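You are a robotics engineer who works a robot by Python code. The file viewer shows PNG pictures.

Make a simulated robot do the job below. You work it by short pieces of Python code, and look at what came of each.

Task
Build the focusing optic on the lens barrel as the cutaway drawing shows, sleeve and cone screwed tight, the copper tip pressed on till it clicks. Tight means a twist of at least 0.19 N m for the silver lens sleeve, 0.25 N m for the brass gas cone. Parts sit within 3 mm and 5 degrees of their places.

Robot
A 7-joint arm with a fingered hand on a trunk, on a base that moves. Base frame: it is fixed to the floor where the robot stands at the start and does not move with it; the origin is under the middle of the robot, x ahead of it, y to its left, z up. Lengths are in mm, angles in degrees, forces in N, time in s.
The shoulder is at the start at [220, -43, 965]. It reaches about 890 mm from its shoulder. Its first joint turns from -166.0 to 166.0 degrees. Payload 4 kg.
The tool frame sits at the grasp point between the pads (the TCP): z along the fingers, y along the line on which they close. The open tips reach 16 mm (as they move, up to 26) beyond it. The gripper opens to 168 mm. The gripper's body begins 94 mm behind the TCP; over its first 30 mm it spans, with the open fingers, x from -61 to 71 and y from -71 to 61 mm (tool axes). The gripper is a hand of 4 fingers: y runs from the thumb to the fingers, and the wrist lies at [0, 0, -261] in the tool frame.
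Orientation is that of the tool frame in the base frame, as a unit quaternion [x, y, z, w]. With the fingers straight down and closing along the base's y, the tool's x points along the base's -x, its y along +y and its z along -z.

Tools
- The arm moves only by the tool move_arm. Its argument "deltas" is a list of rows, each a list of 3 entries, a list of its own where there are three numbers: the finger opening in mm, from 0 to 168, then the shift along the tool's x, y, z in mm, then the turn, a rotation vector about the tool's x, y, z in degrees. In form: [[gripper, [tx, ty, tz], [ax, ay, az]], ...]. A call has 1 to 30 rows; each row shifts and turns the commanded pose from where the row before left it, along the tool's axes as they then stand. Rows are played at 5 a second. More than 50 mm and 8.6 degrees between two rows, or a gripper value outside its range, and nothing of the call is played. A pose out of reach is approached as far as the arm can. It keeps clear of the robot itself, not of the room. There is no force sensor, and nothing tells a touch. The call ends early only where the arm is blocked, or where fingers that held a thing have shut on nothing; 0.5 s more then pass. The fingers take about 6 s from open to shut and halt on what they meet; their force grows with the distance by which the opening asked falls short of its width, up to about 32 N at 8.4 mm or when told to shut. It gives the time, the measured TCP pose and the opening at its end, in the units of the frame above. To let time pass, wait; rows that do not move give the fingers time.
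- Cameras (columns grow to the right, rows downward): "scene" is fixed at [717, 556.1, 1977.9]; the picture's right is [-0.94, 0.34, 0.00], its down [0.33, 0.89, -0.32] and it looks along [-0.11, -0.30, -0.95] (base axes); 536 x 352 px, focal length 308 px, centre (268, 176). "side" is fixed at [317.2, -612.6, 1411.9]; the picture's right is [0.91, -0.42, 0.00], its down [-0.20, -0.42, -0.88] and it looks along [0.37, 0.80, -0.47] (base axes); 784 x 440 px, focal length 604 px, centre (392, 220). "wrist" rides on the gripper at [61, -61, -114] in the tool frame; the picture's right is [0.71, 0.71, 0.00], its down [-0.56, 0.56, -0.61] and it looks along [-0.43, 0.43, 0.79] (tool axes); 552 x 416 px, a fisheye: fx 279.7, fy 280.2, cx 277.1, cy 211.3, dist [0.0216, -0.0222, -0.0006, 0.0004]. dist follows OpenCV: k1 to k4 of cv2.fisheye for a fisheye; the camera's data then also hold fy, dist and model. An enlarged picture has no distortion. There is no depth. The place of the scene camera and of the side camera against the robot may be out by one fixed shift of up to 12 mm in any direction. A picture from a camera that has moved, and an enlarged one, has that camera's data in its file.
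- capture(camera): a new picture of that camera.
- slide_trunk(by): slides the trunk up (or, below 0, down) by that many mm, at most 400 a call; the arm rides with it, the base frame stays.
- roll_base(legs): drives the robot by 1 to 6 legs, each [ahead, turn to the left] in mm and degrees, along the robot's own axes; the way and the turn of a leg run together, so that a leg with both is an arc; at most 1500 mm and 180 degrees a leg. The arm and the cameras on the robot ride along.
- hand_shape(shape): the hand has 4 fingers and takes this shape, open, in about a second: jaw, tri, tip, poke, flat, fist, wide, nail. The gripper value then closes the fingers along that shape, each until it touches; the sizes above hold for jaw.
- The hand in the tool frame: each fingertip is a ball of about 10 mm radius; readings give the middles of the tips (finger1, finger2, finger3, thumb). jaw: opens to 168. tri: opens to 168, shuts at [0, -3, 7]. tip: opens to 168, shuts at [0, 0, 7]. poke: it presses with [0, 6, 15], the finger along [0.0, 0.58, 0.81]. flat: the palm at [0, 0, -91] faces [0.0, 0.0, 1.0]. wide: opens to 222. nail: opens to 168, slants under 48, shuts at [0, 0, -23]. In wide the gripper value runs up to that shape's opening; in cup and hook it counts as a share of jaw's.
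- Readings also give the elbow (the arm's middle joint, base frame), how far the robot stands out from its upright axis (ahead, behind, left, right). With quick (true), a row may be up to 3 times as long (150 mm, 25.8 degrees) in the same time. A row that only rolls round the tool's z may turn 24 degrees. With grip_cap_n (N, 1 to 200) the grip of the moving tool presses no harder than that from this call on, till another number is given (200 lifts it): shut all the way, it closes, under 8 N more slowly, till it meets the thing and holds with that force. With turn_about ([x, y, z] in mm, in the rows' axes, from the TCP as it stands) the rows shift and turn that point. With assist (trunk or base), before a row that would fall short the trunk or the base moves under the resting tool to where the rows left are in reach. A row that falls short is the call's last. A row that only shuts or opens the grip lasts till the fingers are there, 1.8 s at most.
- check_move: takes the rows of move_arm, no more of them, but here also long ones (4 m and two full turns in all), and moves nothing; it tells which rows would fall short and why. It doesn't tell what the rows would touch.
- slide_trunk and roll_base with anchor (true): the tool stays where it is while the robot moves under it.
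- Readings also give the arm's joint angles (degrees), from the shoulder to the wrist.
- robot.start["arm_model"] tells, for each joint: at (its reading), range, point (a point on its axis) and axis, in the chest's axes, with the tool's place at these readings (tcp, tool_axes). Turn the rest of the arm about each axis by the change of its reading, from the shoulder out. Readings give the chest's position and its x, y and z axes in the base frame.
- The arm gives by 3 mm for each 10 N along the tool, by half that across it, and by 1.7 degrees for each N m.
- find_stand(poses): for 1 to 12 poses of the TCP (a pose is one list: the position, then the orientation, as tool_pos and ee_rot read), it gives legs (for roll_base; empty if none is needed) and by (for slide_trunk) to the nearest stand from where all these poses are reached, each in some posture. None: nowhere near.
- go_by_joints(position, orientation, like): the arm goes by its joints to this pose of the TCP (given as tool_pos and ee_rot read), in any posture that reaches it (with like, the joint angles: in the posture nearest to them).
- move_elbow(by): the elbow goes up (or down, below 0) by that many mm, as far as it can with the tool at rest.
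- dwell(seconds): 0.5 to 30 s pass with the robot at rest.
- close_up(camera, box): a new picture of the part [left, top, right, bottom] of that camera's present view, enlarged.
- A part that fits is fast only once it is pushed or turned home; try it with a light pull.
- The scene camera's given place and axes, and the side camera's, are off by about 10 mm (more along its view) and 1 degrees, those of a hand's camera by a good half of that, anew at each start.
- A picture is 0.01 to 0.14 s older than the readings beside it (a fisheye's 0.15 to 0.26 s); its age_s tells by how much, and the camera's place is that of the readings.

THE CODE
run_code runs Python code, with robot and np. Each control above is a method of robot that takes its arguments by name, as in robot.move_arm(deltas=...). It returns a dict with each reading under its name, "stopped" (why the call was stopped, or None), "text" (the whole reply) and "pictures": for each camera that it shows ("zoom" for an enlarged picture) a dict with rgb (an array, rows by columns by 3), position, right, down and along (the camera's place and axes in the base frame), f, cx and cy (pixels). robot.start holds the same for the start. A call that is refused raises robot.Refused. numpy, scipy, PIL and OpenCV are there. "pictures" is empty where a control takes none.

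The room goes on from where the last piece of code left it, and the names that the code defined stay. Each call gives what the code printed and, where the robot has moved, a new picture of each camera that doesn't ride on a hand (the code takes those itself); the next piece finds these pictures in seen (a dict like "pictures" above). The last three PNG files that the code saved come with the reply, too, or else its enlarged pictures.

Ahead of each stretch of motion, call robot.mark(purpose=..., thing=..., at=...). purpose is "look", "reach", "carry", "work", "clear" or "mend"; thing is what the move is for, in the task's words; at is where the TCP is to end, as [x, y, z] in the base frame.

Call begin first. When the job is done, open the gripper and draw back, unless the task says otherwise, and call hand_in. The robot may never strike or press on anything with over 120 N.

Request:
begin()

```text
The code runs in /workdir/runs/start0.
clock: 0.0
tool_pos: [453.7, -0.1, 1117.5]
ee_rot: [0.0, 1.0, 0.0, -0.001]
gripper_width: 167.9
shape: jaw
fingertips: [[92.5, 0.1, 6.9], [-0.7, 93.1, 7.0], [-93.1, 0.0, 7.3], [0.0, -92.6, 7.3]]
joint angles: [14.9, -25.2, -17.1, 100.0, 0.0, 97.1, -79.7]
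elbow: [179.8, -50.8, 1305.7]
trunk travel left (down, up): [-529.0, 61.0]
robot x, y, heading: [0.4, 1.1, -0.3]
stands out: [559.0, 255.0, 267.0, 267.0]
chest position: [-1.7, -0.2, 1044.7]
chest axes: [[1.0, 0.0, 0.0], [0.0, 1.0, 0.0], [0.0, 0.0, 1.0]]
at 0 s; pictures: scene, side
```

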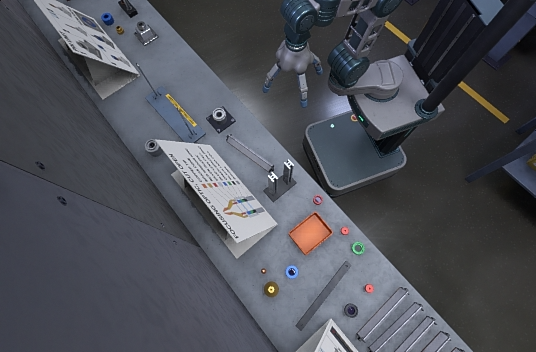

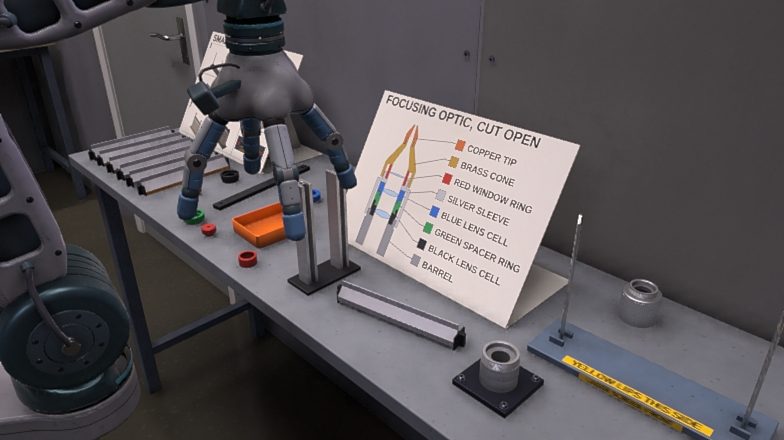

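```python
from PIL import Image
import cv2, json
print(robot.start.keys())
print(robot.start['arm_model'])
def save(p,name,scale=1):
    im=Image.fromarray(np.asarray(p['rgb']).astype(np.uint8))
    if scale!=1: im=im.resize((int(im.width*scale),int(im.height*scale)),Image.LANCZOS)
    im.save(name)
r=robot.close_up(camera='side',box=[340,80,590,330]); save(r['pictures']['zoom'],'a.png'); print(r['text'], {k:(v if k!='rgb' else v.shape) for k,v in r['pictures']['zoom'].items()})
r=robot.close_up(camera='side',box=[345,115,455,265]); save(r['pictures']['zoom'],'b.png')
r=robot.close_up(camera='scene',box=[240,180,400,330]); save(r['pictures']['zoom'],'c.png')
```

```text
dict_keys(['stopped', 'text', 'clock', 'tool_pos', 'ee_rot', 'gripper_width', 'shape', 'fingertips', 'joint angles', 'elbow', 'trunk travel left (down, up)', 'robot x, y, heading', 'stands out', 'chest position', 'chest axes', 'pictures', 'arm_model'])
{'at': [14.94, -25.19, -17.06, 99.99, -0.02, 97.06, -79.73], 'range': [[-164.0, 164.0], [-135.0, 135.0], [-84.0, 118.0], [2.0, 147.0], [-84.0, 84.0], [-115.0, 115.0], [-172.0, 172.0]], 'point': [[60.0, 0.0, -159.7], [220.4, -42.8, -79.7], [220.4, -42.8, 0.1], [178.5, -50.4, 261.3], [380.7, -13.9, 323.0], [453.8, -0.6, 332.3], [453.8, -0.6, 262.3]], 'axis': [[0.0, 0.0, -1.0], [0.0, 0.0, -1.0], [-0.178, 0.984, 0.0], [-0.178, 0.984, 0.0], [0.1211, 0.0219, -0.9924], [-0.1783, 0.984, 0.0], [0.0001, 0.0, -1.0]], 'slides': [False, False, False, False, False, False, False], 'tcp': [453.8, -0.6, 71.5], 'tool_axes': [[-1.0, -0.0001, -0.0001], [-0.0001, 1.0, 0.0], [0.0001, 0.0, -1.0]]}
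1.76 times; it has an f, cx and cy of its own {'position': array([ 317.2, -612.6, 1411.9]), 'right': array([ 0.9063, -0.4227,  0.    ]), 'down': array([-0.1981, -0.4247, -0.8834]), 'along': array([ 0.3734,  0.8006, -0.4686]), 'f': 1063.8, 'cx': 263.5, 'cy': 246.4, 'age_s': 0.05, 'rgb': (440, 784, 3)}
at 0 s; pictures: a.png, b.png, c.png
```

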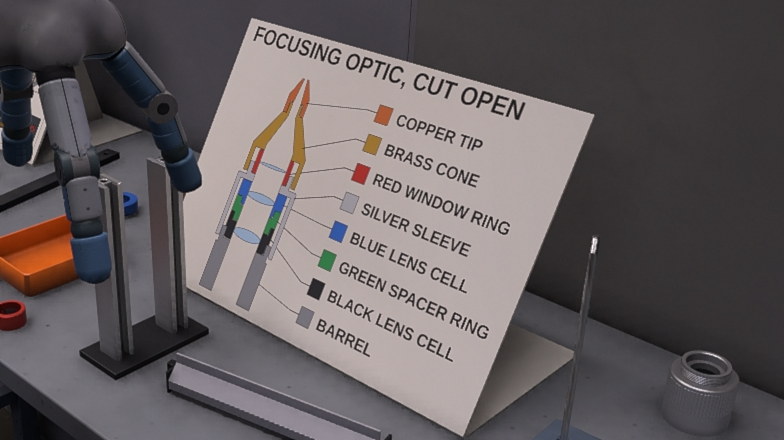

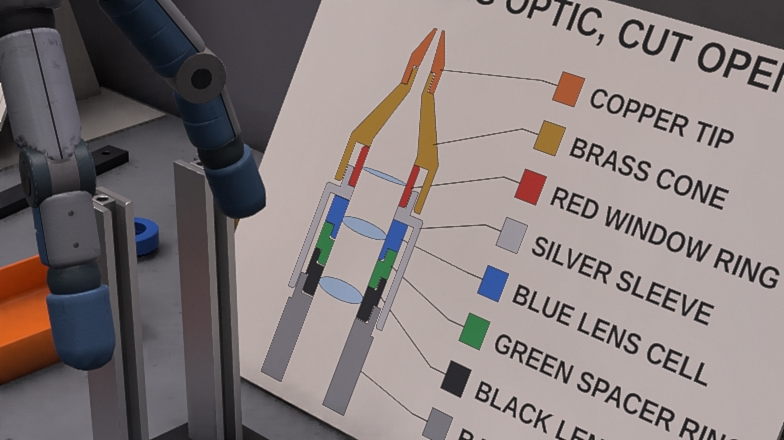

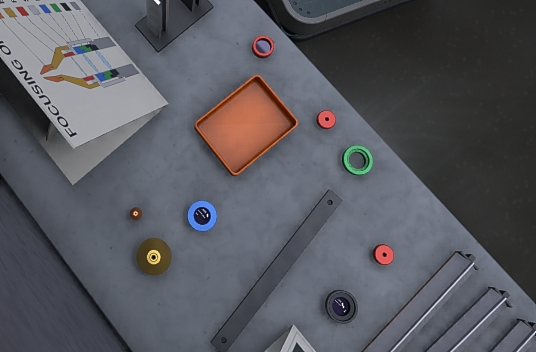

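```python
Z={}
def zoom(cam,box,name,scale=1):
    r=robot.close_up(camera=cam,box=[float(b) for b in box]); p=r['pictures']['zoom']; Z[name]=p; save(p,name+'.png',scale); return p
zoom('side',[350,165,430,238],'d1',1.5)
zoom('side',[365,118,445,191],'d2',1.5)
zoom('side',[450,335,550,420],'barrel_side',1.5)
```

```text
at 0 s; pictures: d1.png, d2.png, barrel_side.png
```

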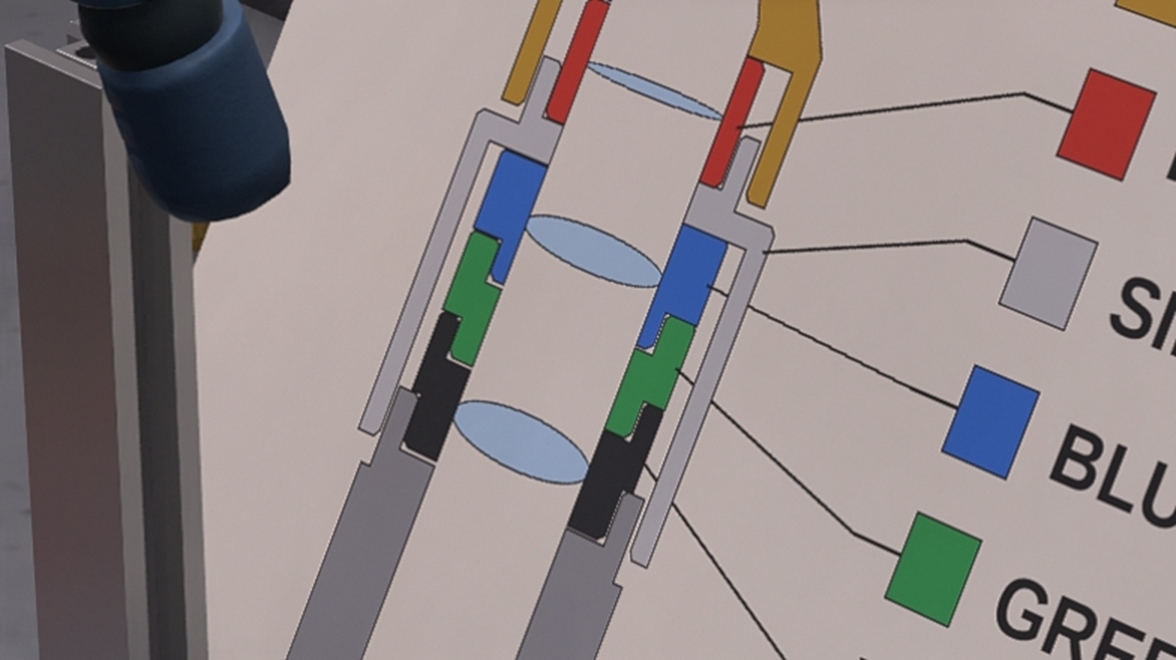

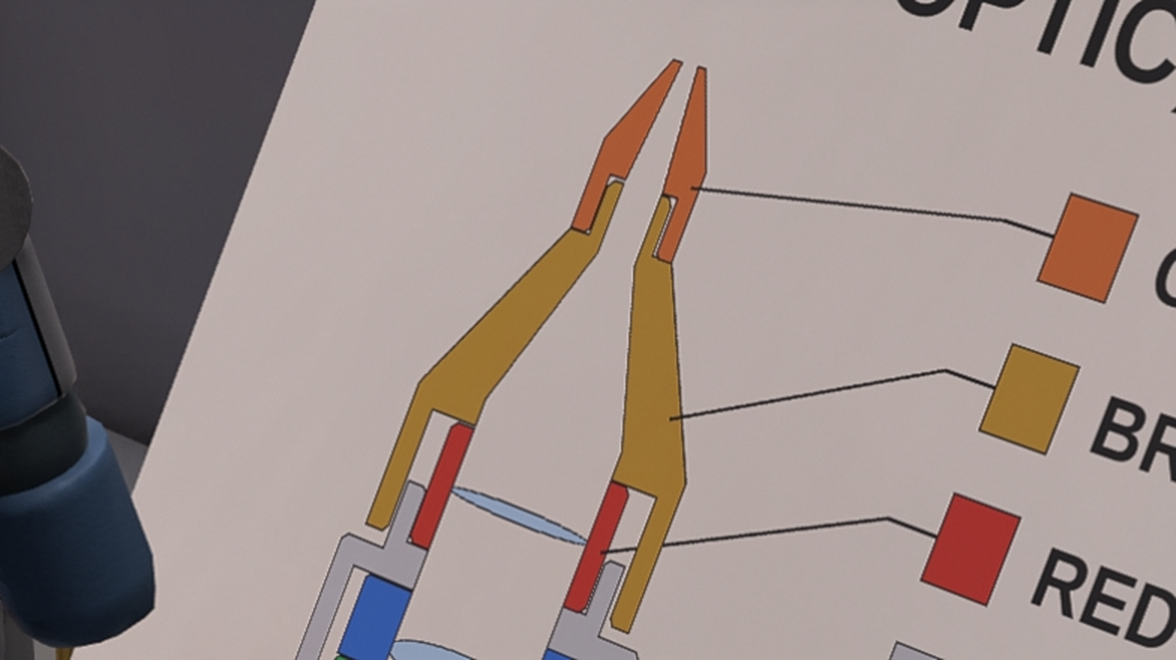

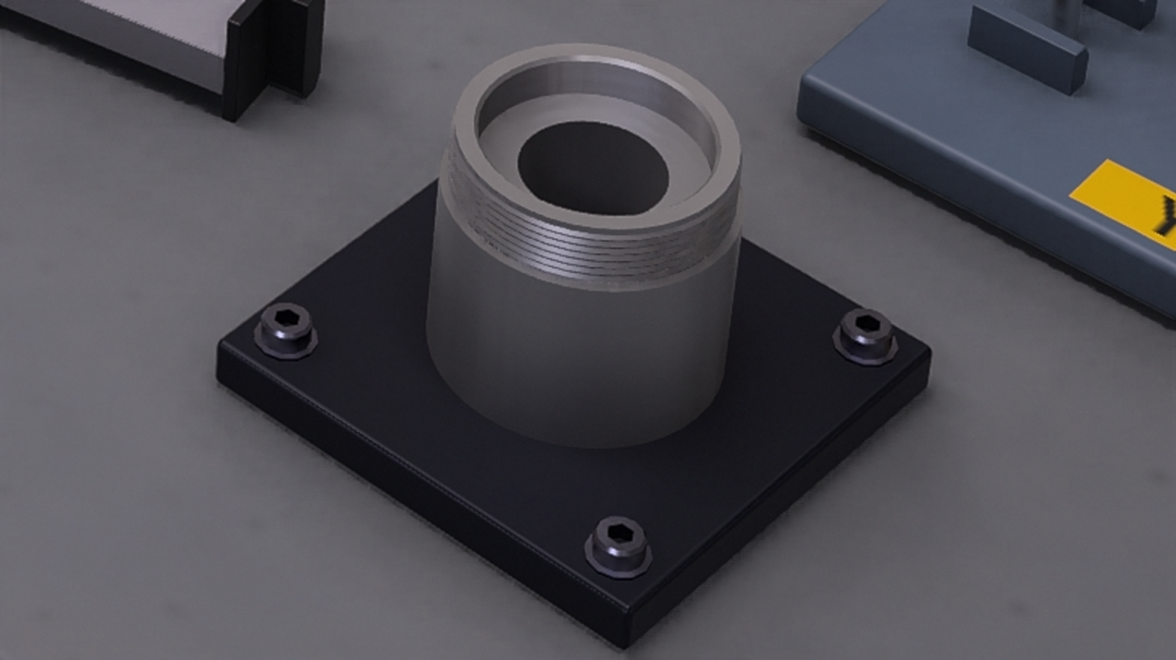

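```python
zoom('side',[175,160,335,275],'parts_side',1.5)
zoom('side',[600,265,690,335],'sleeve_side',1.5)
r=robot.capture(camera='wrist'); print(r['text']); p=r['pictures']['wrist']; Z['w0']=p; save(p,'w0.png',2); print({k:v for k,v in p.items() if k!='rgb'})
```

```text
taken
{'position': array([ 394.2,  -62.1, 1230.4]), 'right': array([-0.7065,  0.7078, -0.0015]), 'down': array([0.5568, 0.557 , 0.6163]), 'along': array([ 0.437 ,  0.4345, -0.7875]), 'f': 279.7, 'cx': 277.1, 'cy': 211.3, 'fy': 280.2, 'dist': array([ 0.0216, -0.0222, -0.0006,  0.0004]), 'model': 'fisheye', 'age_s': 0.229}
at 0 s; pictures: parts_side.png, sleeve_side.png, w0.png
```

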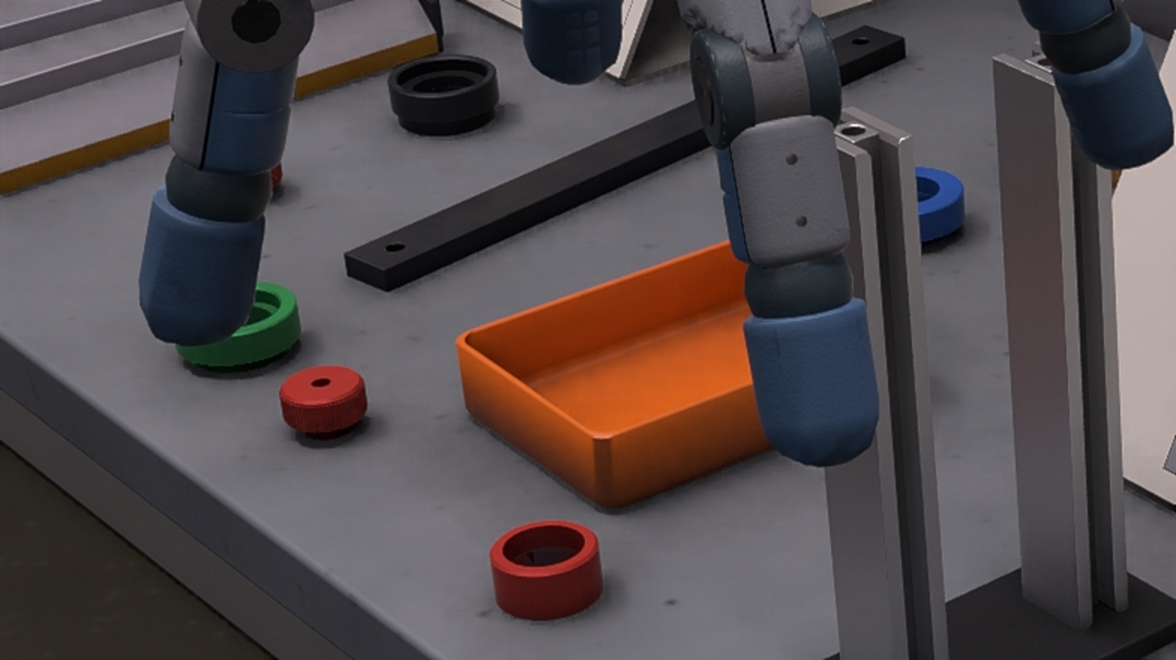

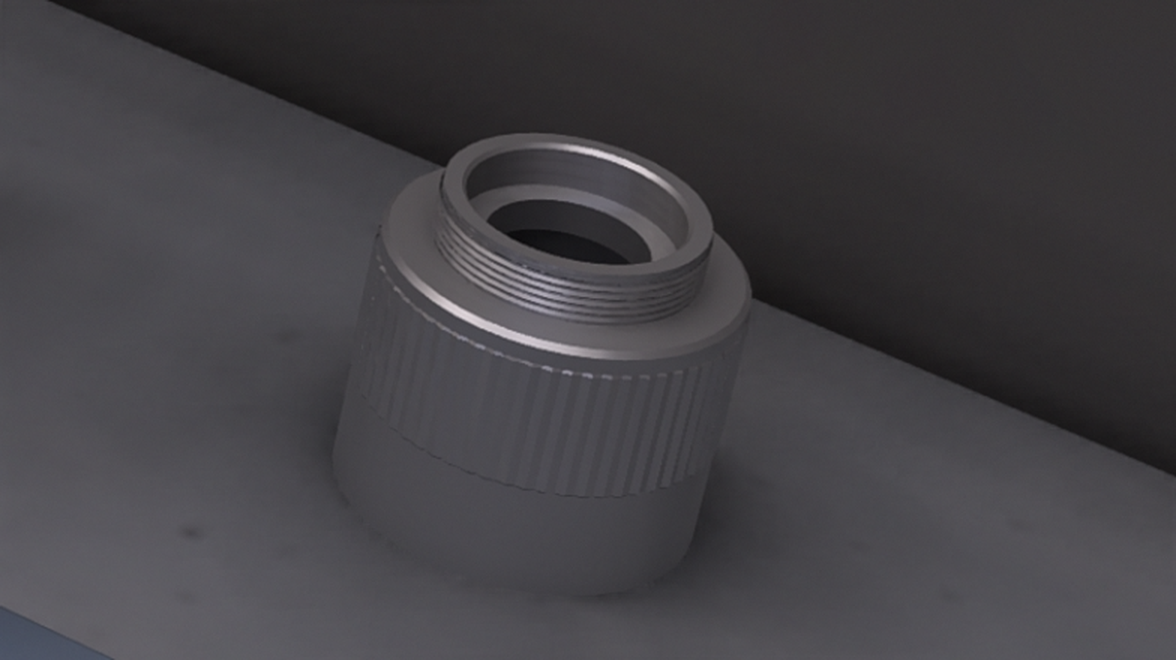

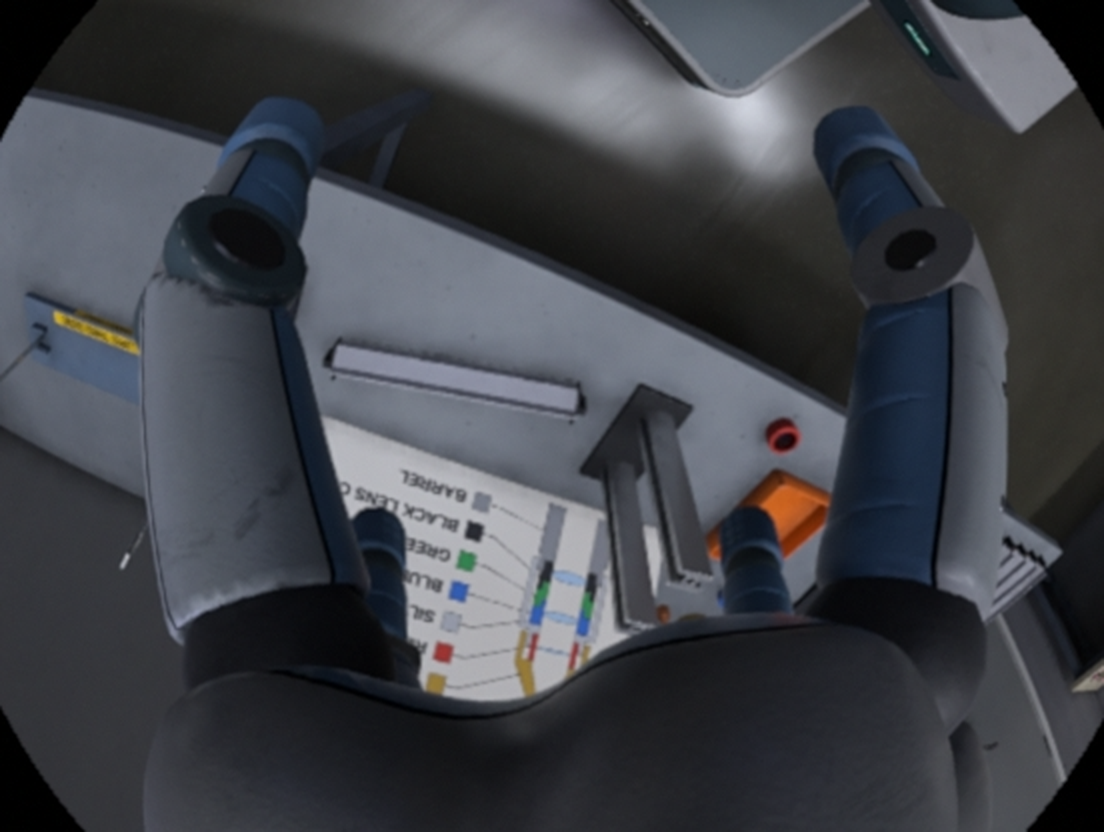

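```python
zoom('scene',[175,90,265,149],'barrel_scene',2)
zoom('scene',[120,115,210,174],'sleeve_scene',2)
zoom('scene',[250,52,340,111],'hand_scene',2)
for c in ('scene','side'):
    print(c,{k:v for k,v in robot.start['pictures'][c].items() if k!='rgb'})
for k in Z: print(k,Z[k]['f'],Z[k]['cx'],Z[k]['cy'],Z[k]['rgb'].shape)
```

```text
scene {'position': array([ 717. ,  556.1, 1977.9]), 'right': array([-0.9393,  0.3431,  0.    ]), 'down': array([ 0.3252,  0.8901, -0.3192]), 'along': array([-0.1095, -0.2998, -0.9477]), 'f': 308.2, 'cx': 268.0, 'cy': 176.0, 'age_s': 0.038}
side {'position': array([ 317.2, -612.6, 1411.9]), 'right': array([ 0.9063, -0.4227,  0.    ]), 'down': array([-0.1981, -0.4247, -0.8834]), 'along': array([ 0.3734,  0.8006, -0.4686]), 'f': 604.4, 'cx': 392.0, 'cy': 220.0, 'age_s': 0.05}
d1 3643.2 404.1 331.5 (440, 784, 3)
d2 3643.2 313.6 614.8 (440, 784, 3)
barrel_side 3128.9 -167.1 -595.3 (440, 784, 3)
parts_side 2312.7 916.2 229.6 (440, 784, 3)
sleeve_side 3799.4 -1198.3 -282.9 (440, 784, 3)
w0 279.7 277.1 211.3 (416, 552, 3)
barrel_scene 1835.5 553.9 512.5 (352, 536, 3)
sleeve_scene 1835.5 881.4 363.6 (352, 536, 3)
hand_scene 1835.5 107.2 738.8 (352, 536, 3)
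at 0 s; pictures: barrel_scene.png, sleeve_scene.png, hand_scene.png
```

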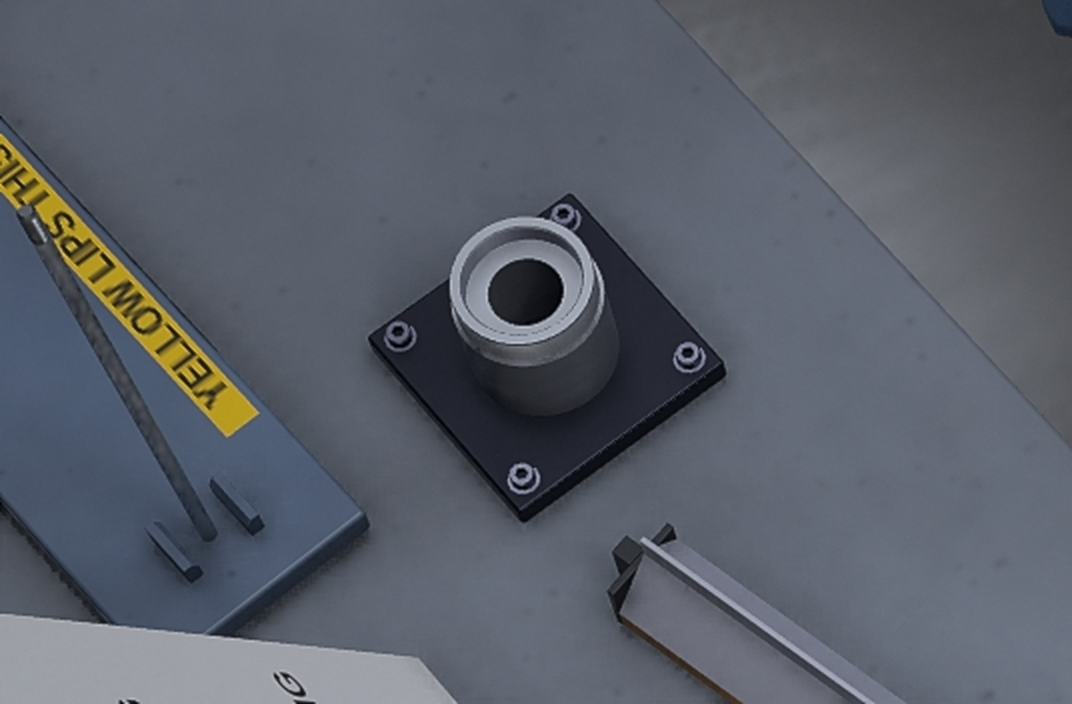

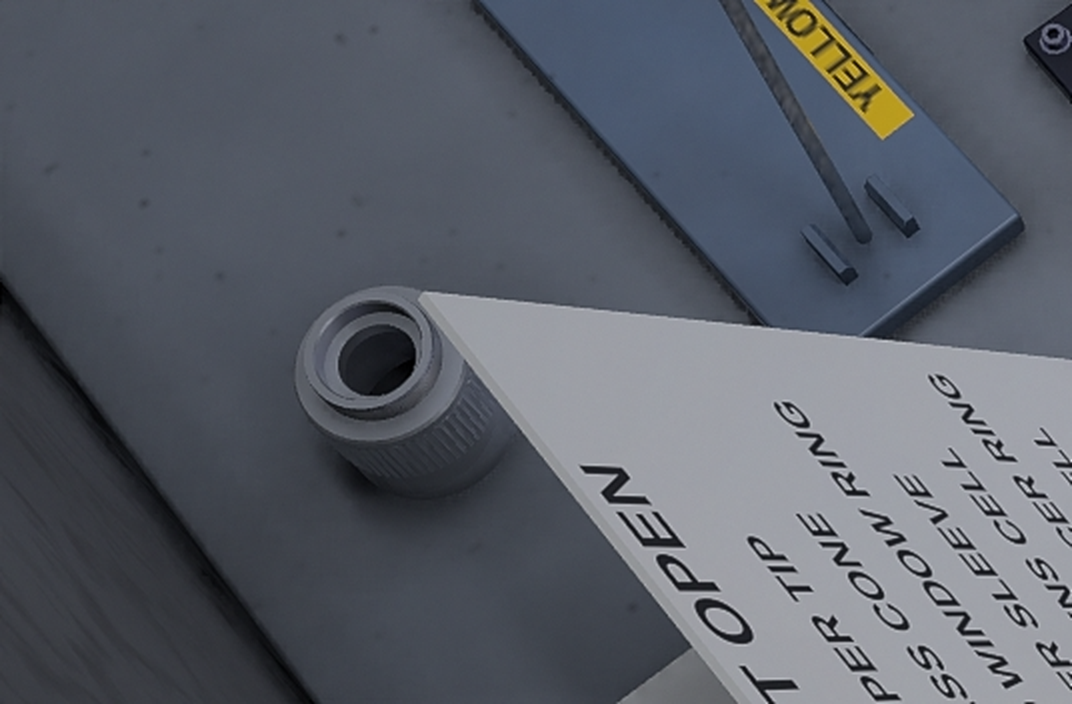

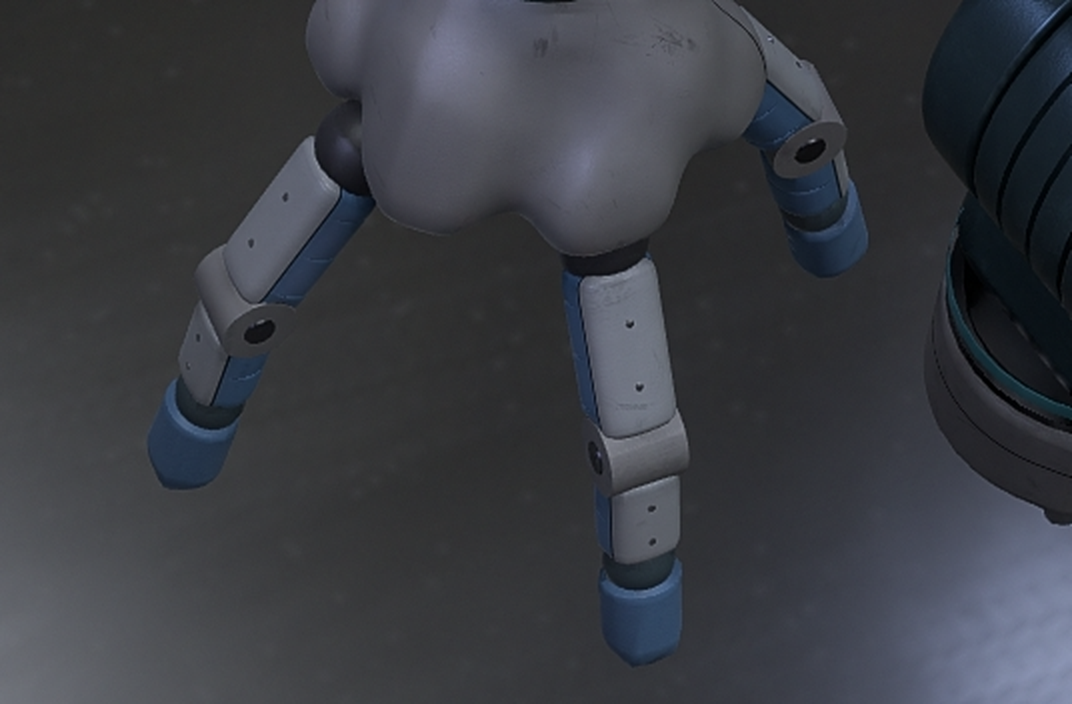

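```python
zoom('scene',[240,250,330,309],'p1_scene',2)
zoom('scene',[305,265,395,324],'p2_scene',2)
zoom('scene',[290,194,380,256],'p3_scene',2)
```

```text
at 0 s; pictures: p1_scene.png, p2_scene.png, p3_scene.png
```

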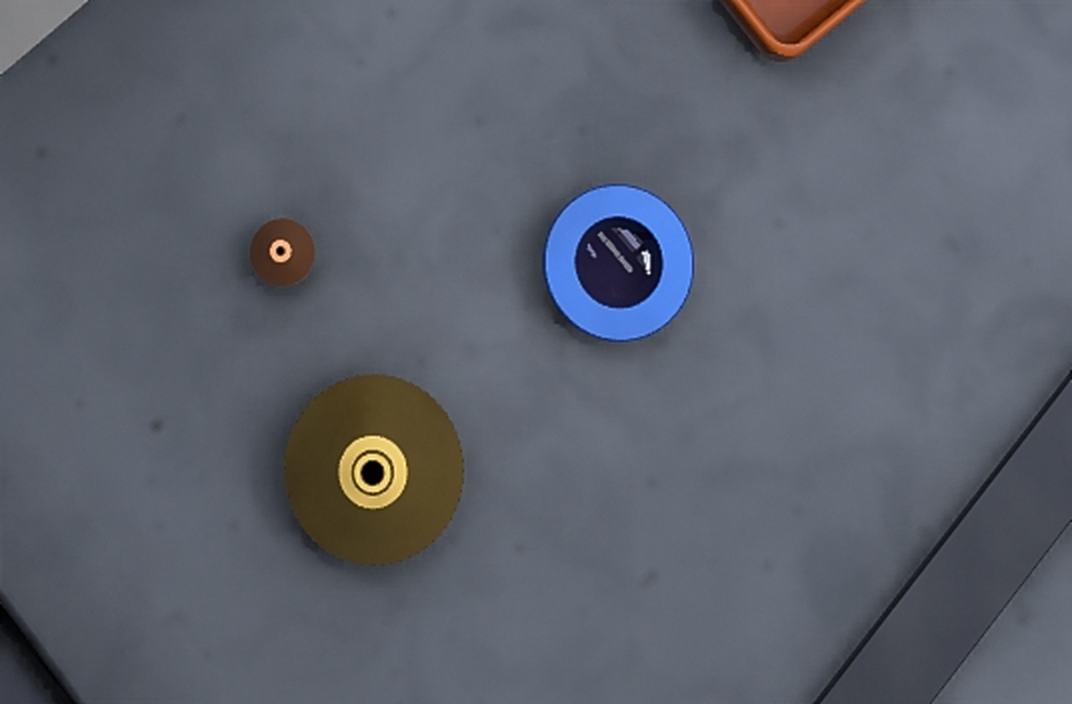

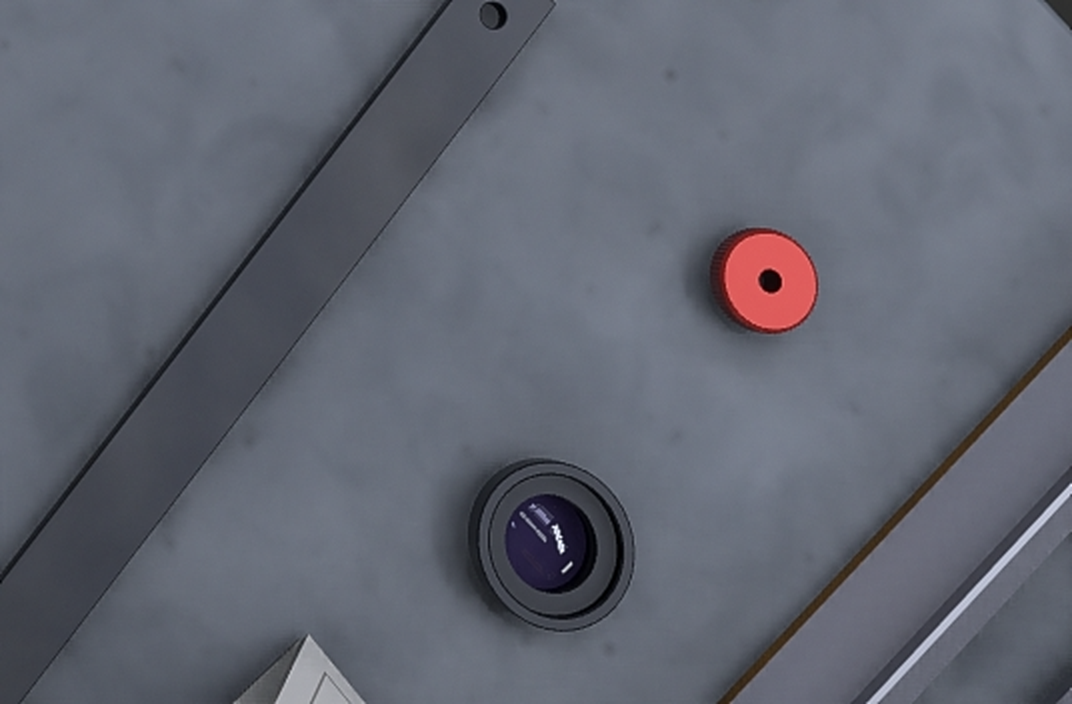

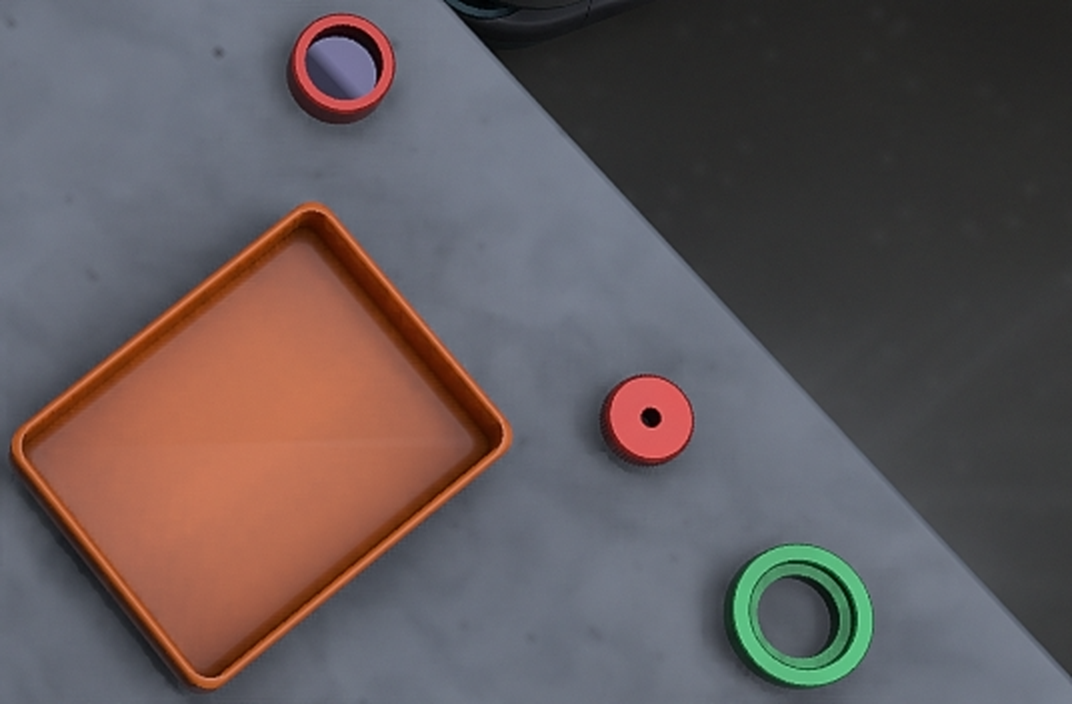

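```python
from scipy.spatial.transform import Rotation as R
from scipy.optimize import least_squares
np.set_printoptions(precision=2,suppress=True,linewidth=160)
def camR(p): 
    M=np.stack([p['right'],p['down'],p['along']],1).astype(float)
    U,_,Vt=np.linalg.svd(M); return U@Vt
def ray(p,uv,s=1):
    u,v=uv[0]/s,uv[1]/s
    if p.get('model')=='fisheye':
        K=np.array([[p['f'],0,p['cx']],[0,p['fy'],p['cy']],[0,0,1]])
        x=np.array([(u-p['cx'])/p['f'],(v-p['cy'])/p['fy']]); td=np.linalg.norm(x); t=td; k=p['dist']
        for _ in range(20): t=td/(1+k[0]*t**2+k[1]*t**4+k[2]*t**6+k[3]*t**8)
        d=np.r_[x/max(td,1e-9)*np.sin(t),np.cos(t)]
    else:
        d=np.array([(u-p['cx'])/p['f'],(v-p['cy'])/p.get('fy',p['f']),1])
    d=camR(p)@d
    return np.array(p['position'],float),d/np.linalg.norm(d)
def tri(rays):
    A=np.zeros((3,3));b=np.zeros(3)
    for o,d in rays:
        M=np.eye(3)-np.outer(d,d);A+=M;b+=M@o
    x=np.linalg.solve(A,b)
    return x,[round(float(np.linalg.norm(np.cross(x-o,d))),2) for o,d in rays]
def onz(r,z):
    o,d=r; return o+d*(z-o[2])/d[2]
pts={
 'barrel_top':[('barrel_side',(597,135),1.5),('barrel_scene',(522,281),2)],
 'boltA':[('barrel_side',(287,317),1.5),('barrel_scene',(688,353),2)],
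 'boltB':[('barrel_side',(620,533),1.5),('barrel_scene',(563,212),2)],
 'boltC':[('barrel_side',(868,323),1.5),('barrel_scene',(398,331),2)],
 'sleeve_top':[('sleeve_side',(577,205),1.5),('sleeve_scene',(368,353),2)],
 'red':[('parts_side',(545,545),1.5),('p3_scene',(343,63),2)],
 'nut1':[('parts_side',(321,382),1.5),('p3_scene',(651,417),2)],
 'black':[('parts_side',(443,75),1.5),('p2_scene',(561,553),2)],
 'barhole':[('parts_side',(395,246),1.5),('p2_scene',(493,15),2)],
}
for k,v in pts.items():
    print(k,*tri([ray(Z[n],uv,s) for n,uv,s in v]))
Z['scene0']=robot.start['pictures']['scene'];Z['side0']=robot.start['pictures']['side']
def proj(p,X):
    X=np.atleast_2d(X); c=(X-p['position'])@camR(p)
    if p.get('model')=='fisheye':
        r=np.hypot(c[:,0],c[:,1]);t=np.arctan2(r,c[:,2]);k=p['dist'];td=t*(1+k[0]*t**2+k[1]*t**4+k[2]*t**6+k[3]*t**8)
        return np.stack([p['cx']+p['f']*td*c[:,0]/r,p['cy']+p['fy']*td*c[:,1]/r],1)
    return np.stack([p['cx']+p['f']*c[:,0]/c[:,2],p['cy']+p.get('fy',p['f'])*c[:,1]/c[:,2]],1)
st=robot.start
tips=R.from_quat(st['ee_rot']).apply(st['fingertips'])+st['tool_pos']
print(tips)
print(proj(Z['hand_scene'],tips)*2, proj(Z['parts_side'],tips)*1.5, proj(Z['w0'],tips)*2)
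```

```text
barrel_top [ 695.55 -110.85  888.15] [11.65, 11.65]
boltA [649.9  -88.47 847.5 ] [12.7, 12.7]
boltB [ 673.01 -156.23  848.5 ] [11.88, 11.88]
boltC [ 740.58 -132.32  846.88] [11.75, 11.75]
sleeve_top [982.05 -74.31 884.57] [10.73, 10.73]
red [458.97 347.5  848.95] [17.44, 17.44]
nut1 [413.62 489.22 848.94] [18.81, 18.81]
black [505.33 742.49 846.45] [20.48, 20.48]
barhole [459.31 603.77 839.77] [19.19, 19.19]
[[ 361.19    0.   1110.79]
 [ 454.39   93.   1110.5 ]
 [ 546.79   -0.1  1110.01]
 [ 453.69  -92.7  1110.2 ]]
[[726.79 284.45]
 [540.02 658.7 ]
 [101.65 481.68]
 [301.18 121.8 ]] [[ 201.46  329.01]
 [ 577.68   66.93]
 [1128.57  156.27]
 [ 826.73  450.93]] [[850.72 169.36]
 [743.96 552.29]
 [374.36 550.65]
 [273.79 166.02]]
at 0 s; pictures: none, as the robot has not moved
```

```python
zoom('scene',[240,0,536,200],'robot_scene',2)
zoom('side',[0,0,400,440],'robot_side',1.5)
save(Z['scene0'],'s0.png',2.5)
for uv in [(146,0),(232,88),(330,195),(470,350)]:
    print(onz(ray(Z['scene0'],uv),832))
```

```text
[ 831.69 -857.13  832.  ]
[ 593.06 -238.64  832.  ]
[387.2  347.72 832.  ]
[166.81 990.55 832.  ]
at 0 s; pictures: robot_scene.png, robot_side.png, s0.png
```

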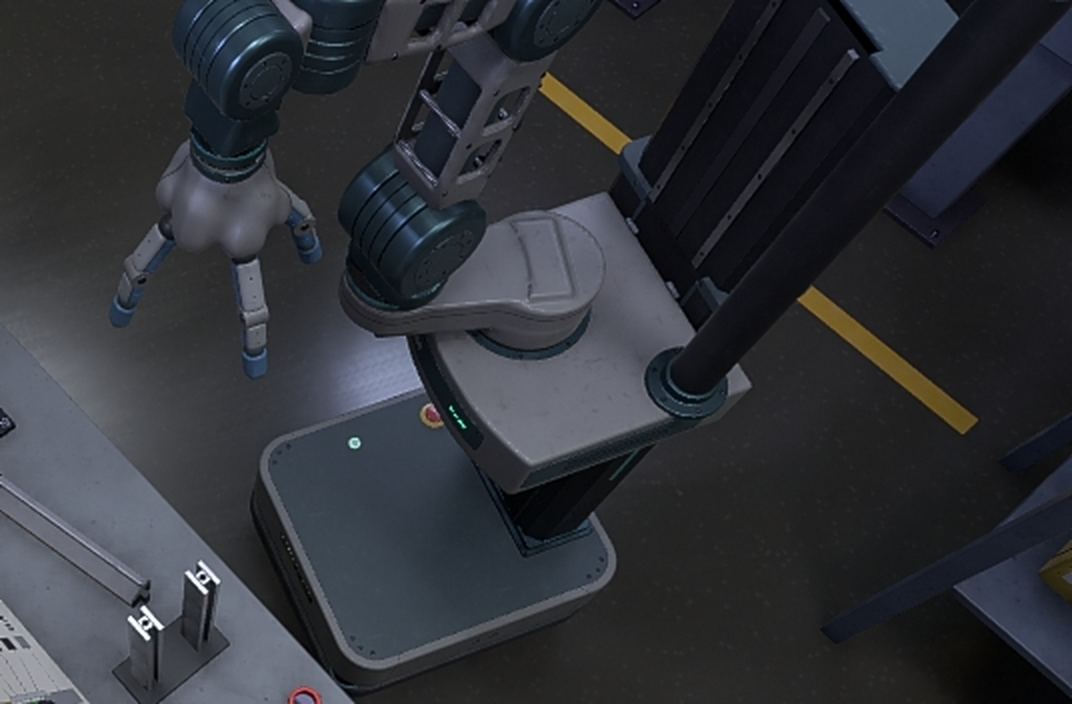

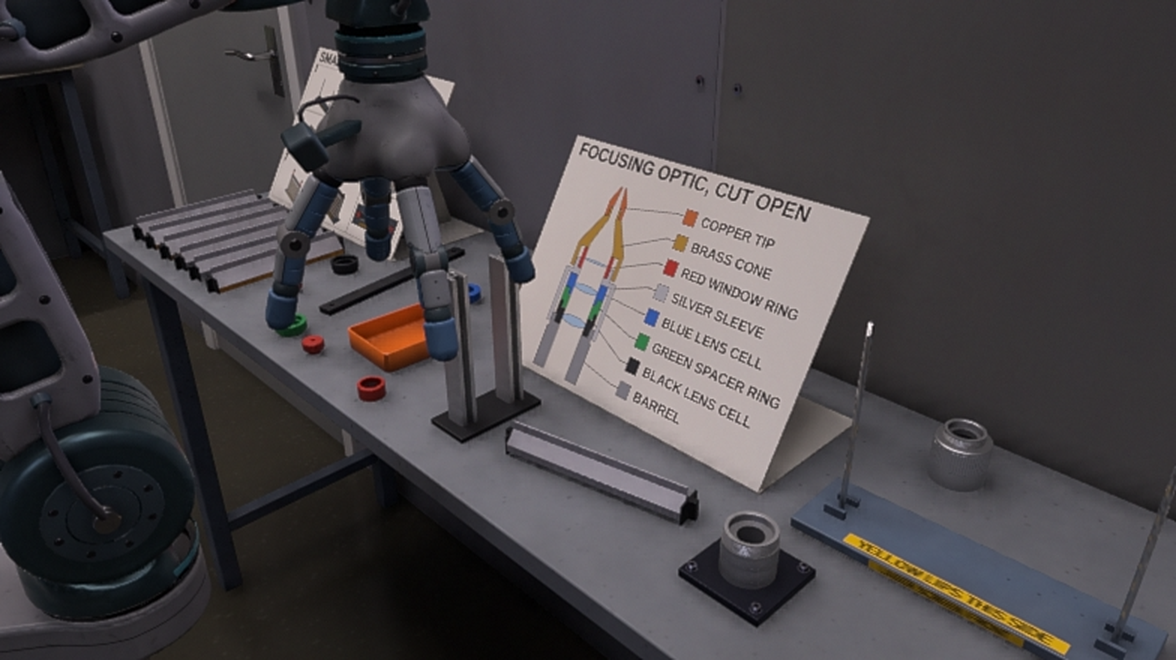

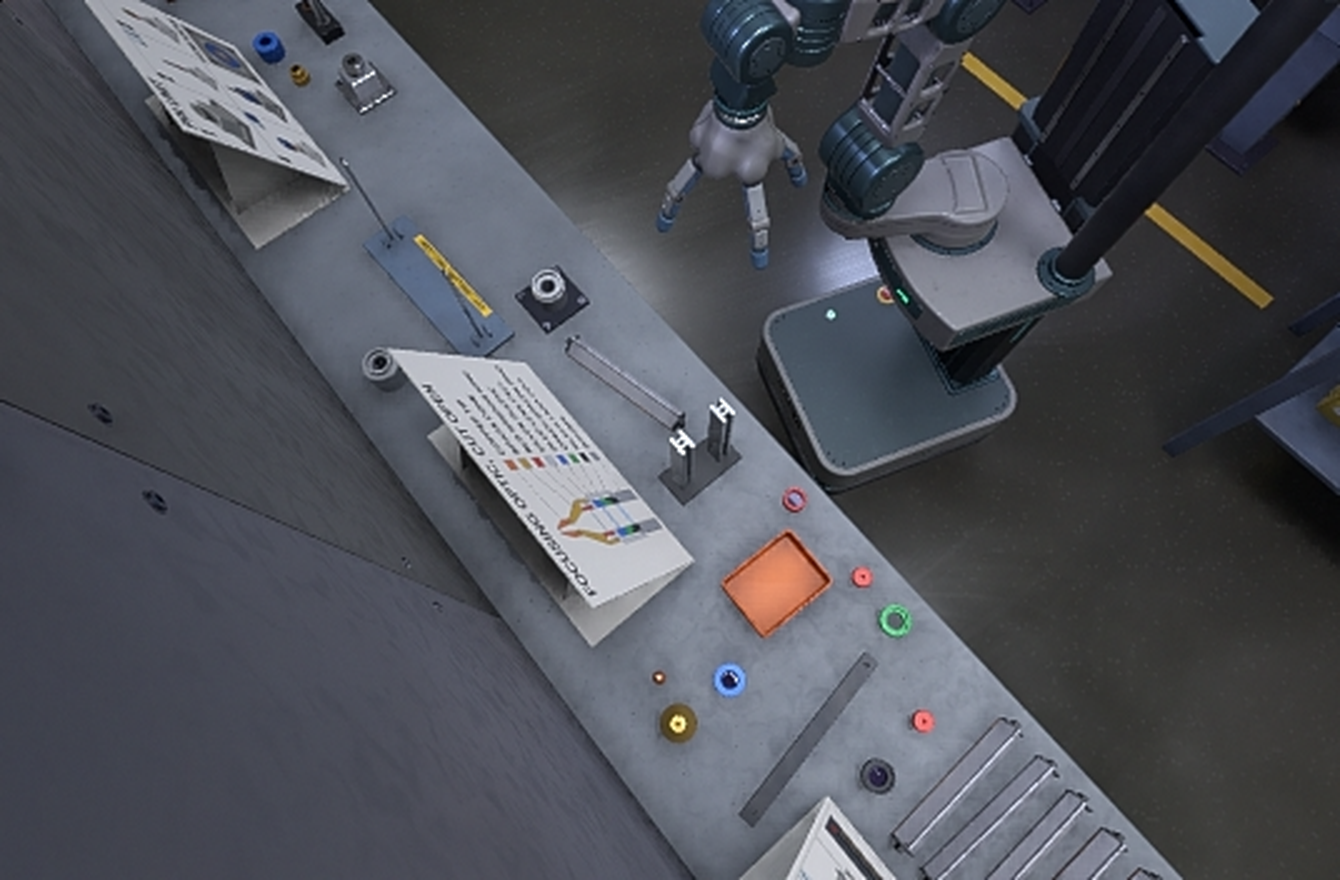

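```python
p=zoom('wrist',[280,170,420,275],'w0a',2); print({k:v for k,v in p.items() if k!='rgb'})
p=zoom('wrist',[170,225,330,345],'w0b',2); print({k:v for k,v in p.items() if k!='rgb'})
p=zoom('wrist',[0,130,200,300],'w0c',2); print({k:v for k,v in p.items() if k!='rgb'})
```

```text
{'position': array([ 394.2,  -62.1, 1230.4]), 'right': array([-0.71,  0.71, -0.  ]), 'down': array([0.56, 0.56, 0.62]), 'along': array([ 0.44,  0.43, -0.79]), 'f': 988.4, 'cx': -10.3, 'cy': 230.9, 'age_s': 0.229}
{'position': array([ 394.2,  -62.1, 1230.4]), 'right': array([-0.71,  0.71, -0.  ]), 'down': array([0.56, 0.56, 0.62]), 'along': array([ 0.44,  0.43, -0.79]), 'f': 858.6, 'cx': 374.5, 'cy': 21.4, 'age_s': 0.229}
{'position': array([ 394.2,  -62.1, 1230.4]), 'right': array([-0.71,  0.71, -0.  ]), 'down': array([0.56, 0.56, 0.62]), 'along': array([ 0.44,  0.43, -0.79]), 'f': 408.3, 'cx': 667.1, 'cy': 265.8, 'age_s': 0.229}
at 0 s; pictures: w0a.png, w0b.png, w0c.png
```

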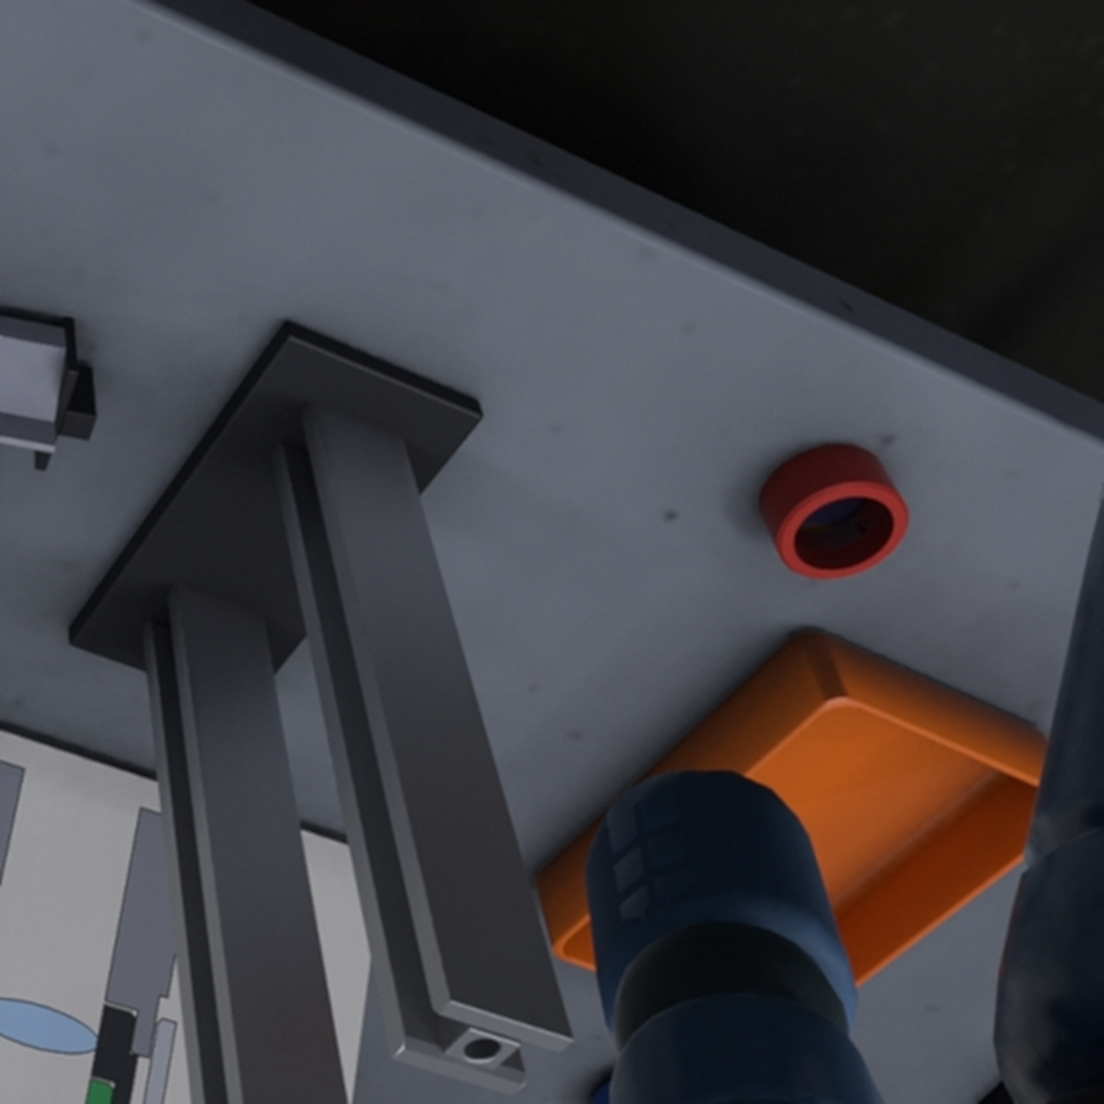

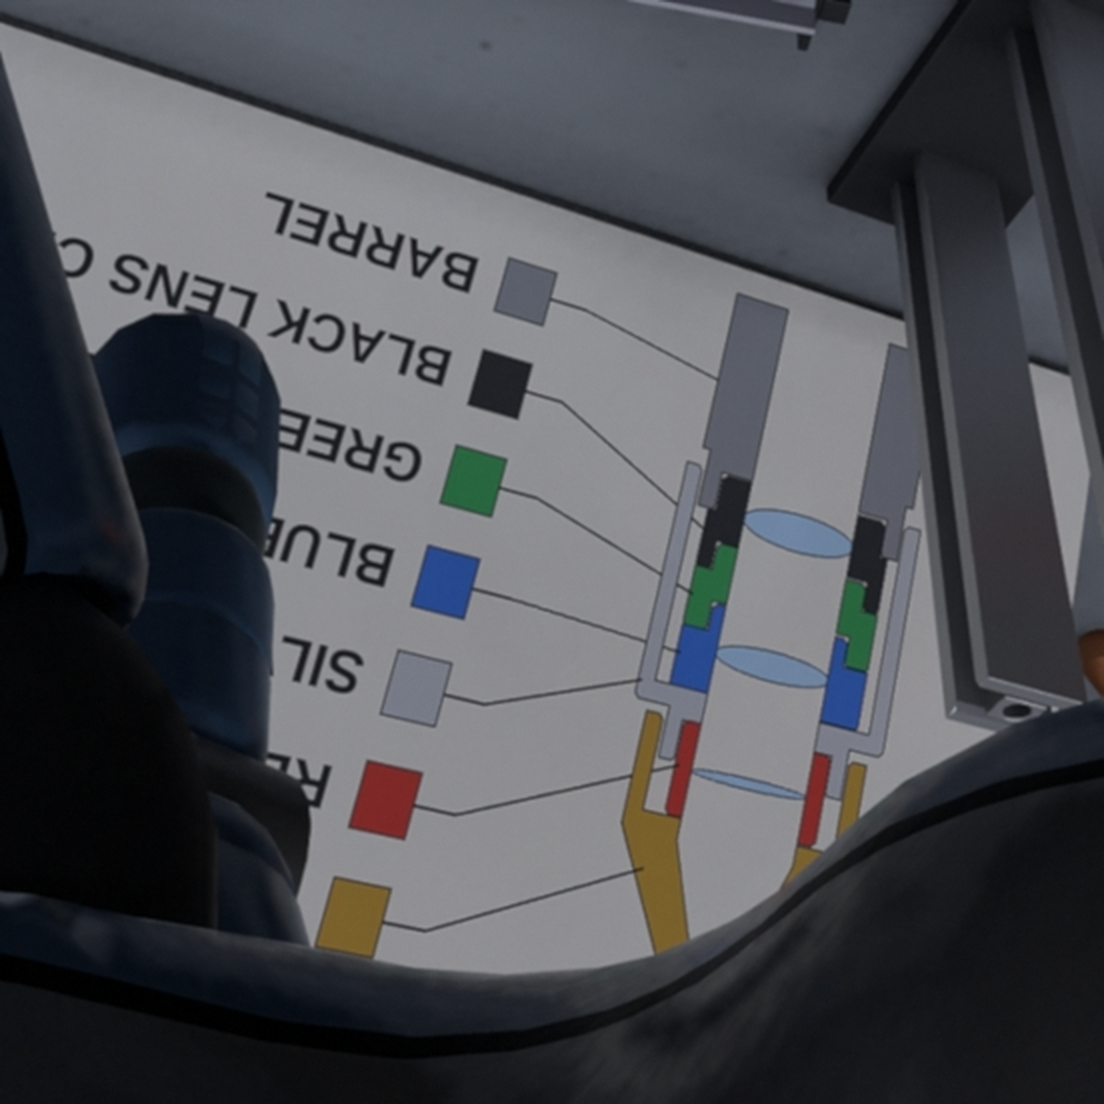

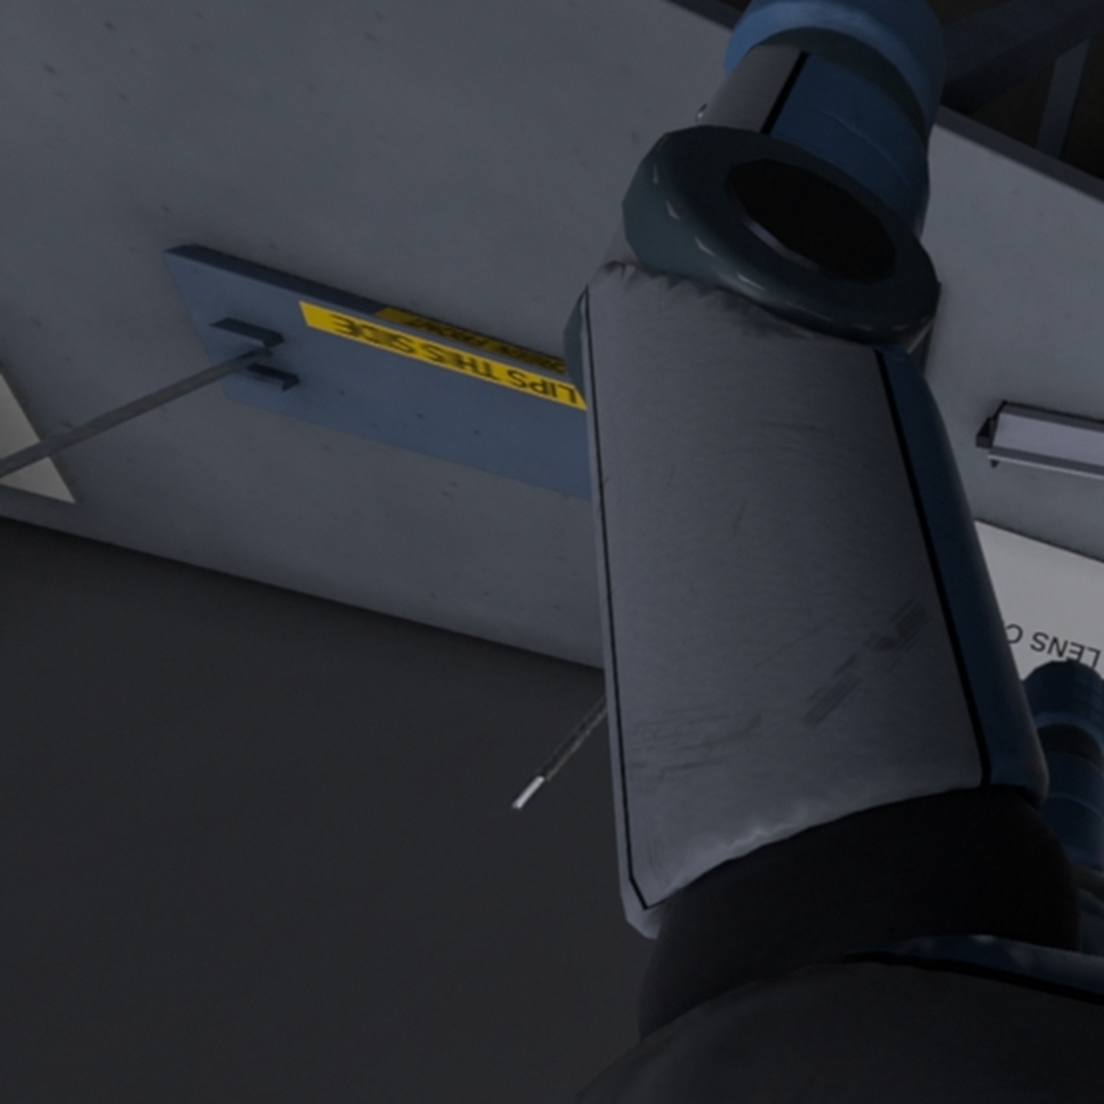

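```python
p=zoom('side',[170,110,370,245],'hand_side',1.5)
p=zoom('side',[270,160,380,300],'posts_side',1.5)
p=zoom('scene',[215,150,305,209],'posts_scene',2)
```

```text
at 0 s; pictures: hand_side.png, posts_side.png, posts_scene.png
```

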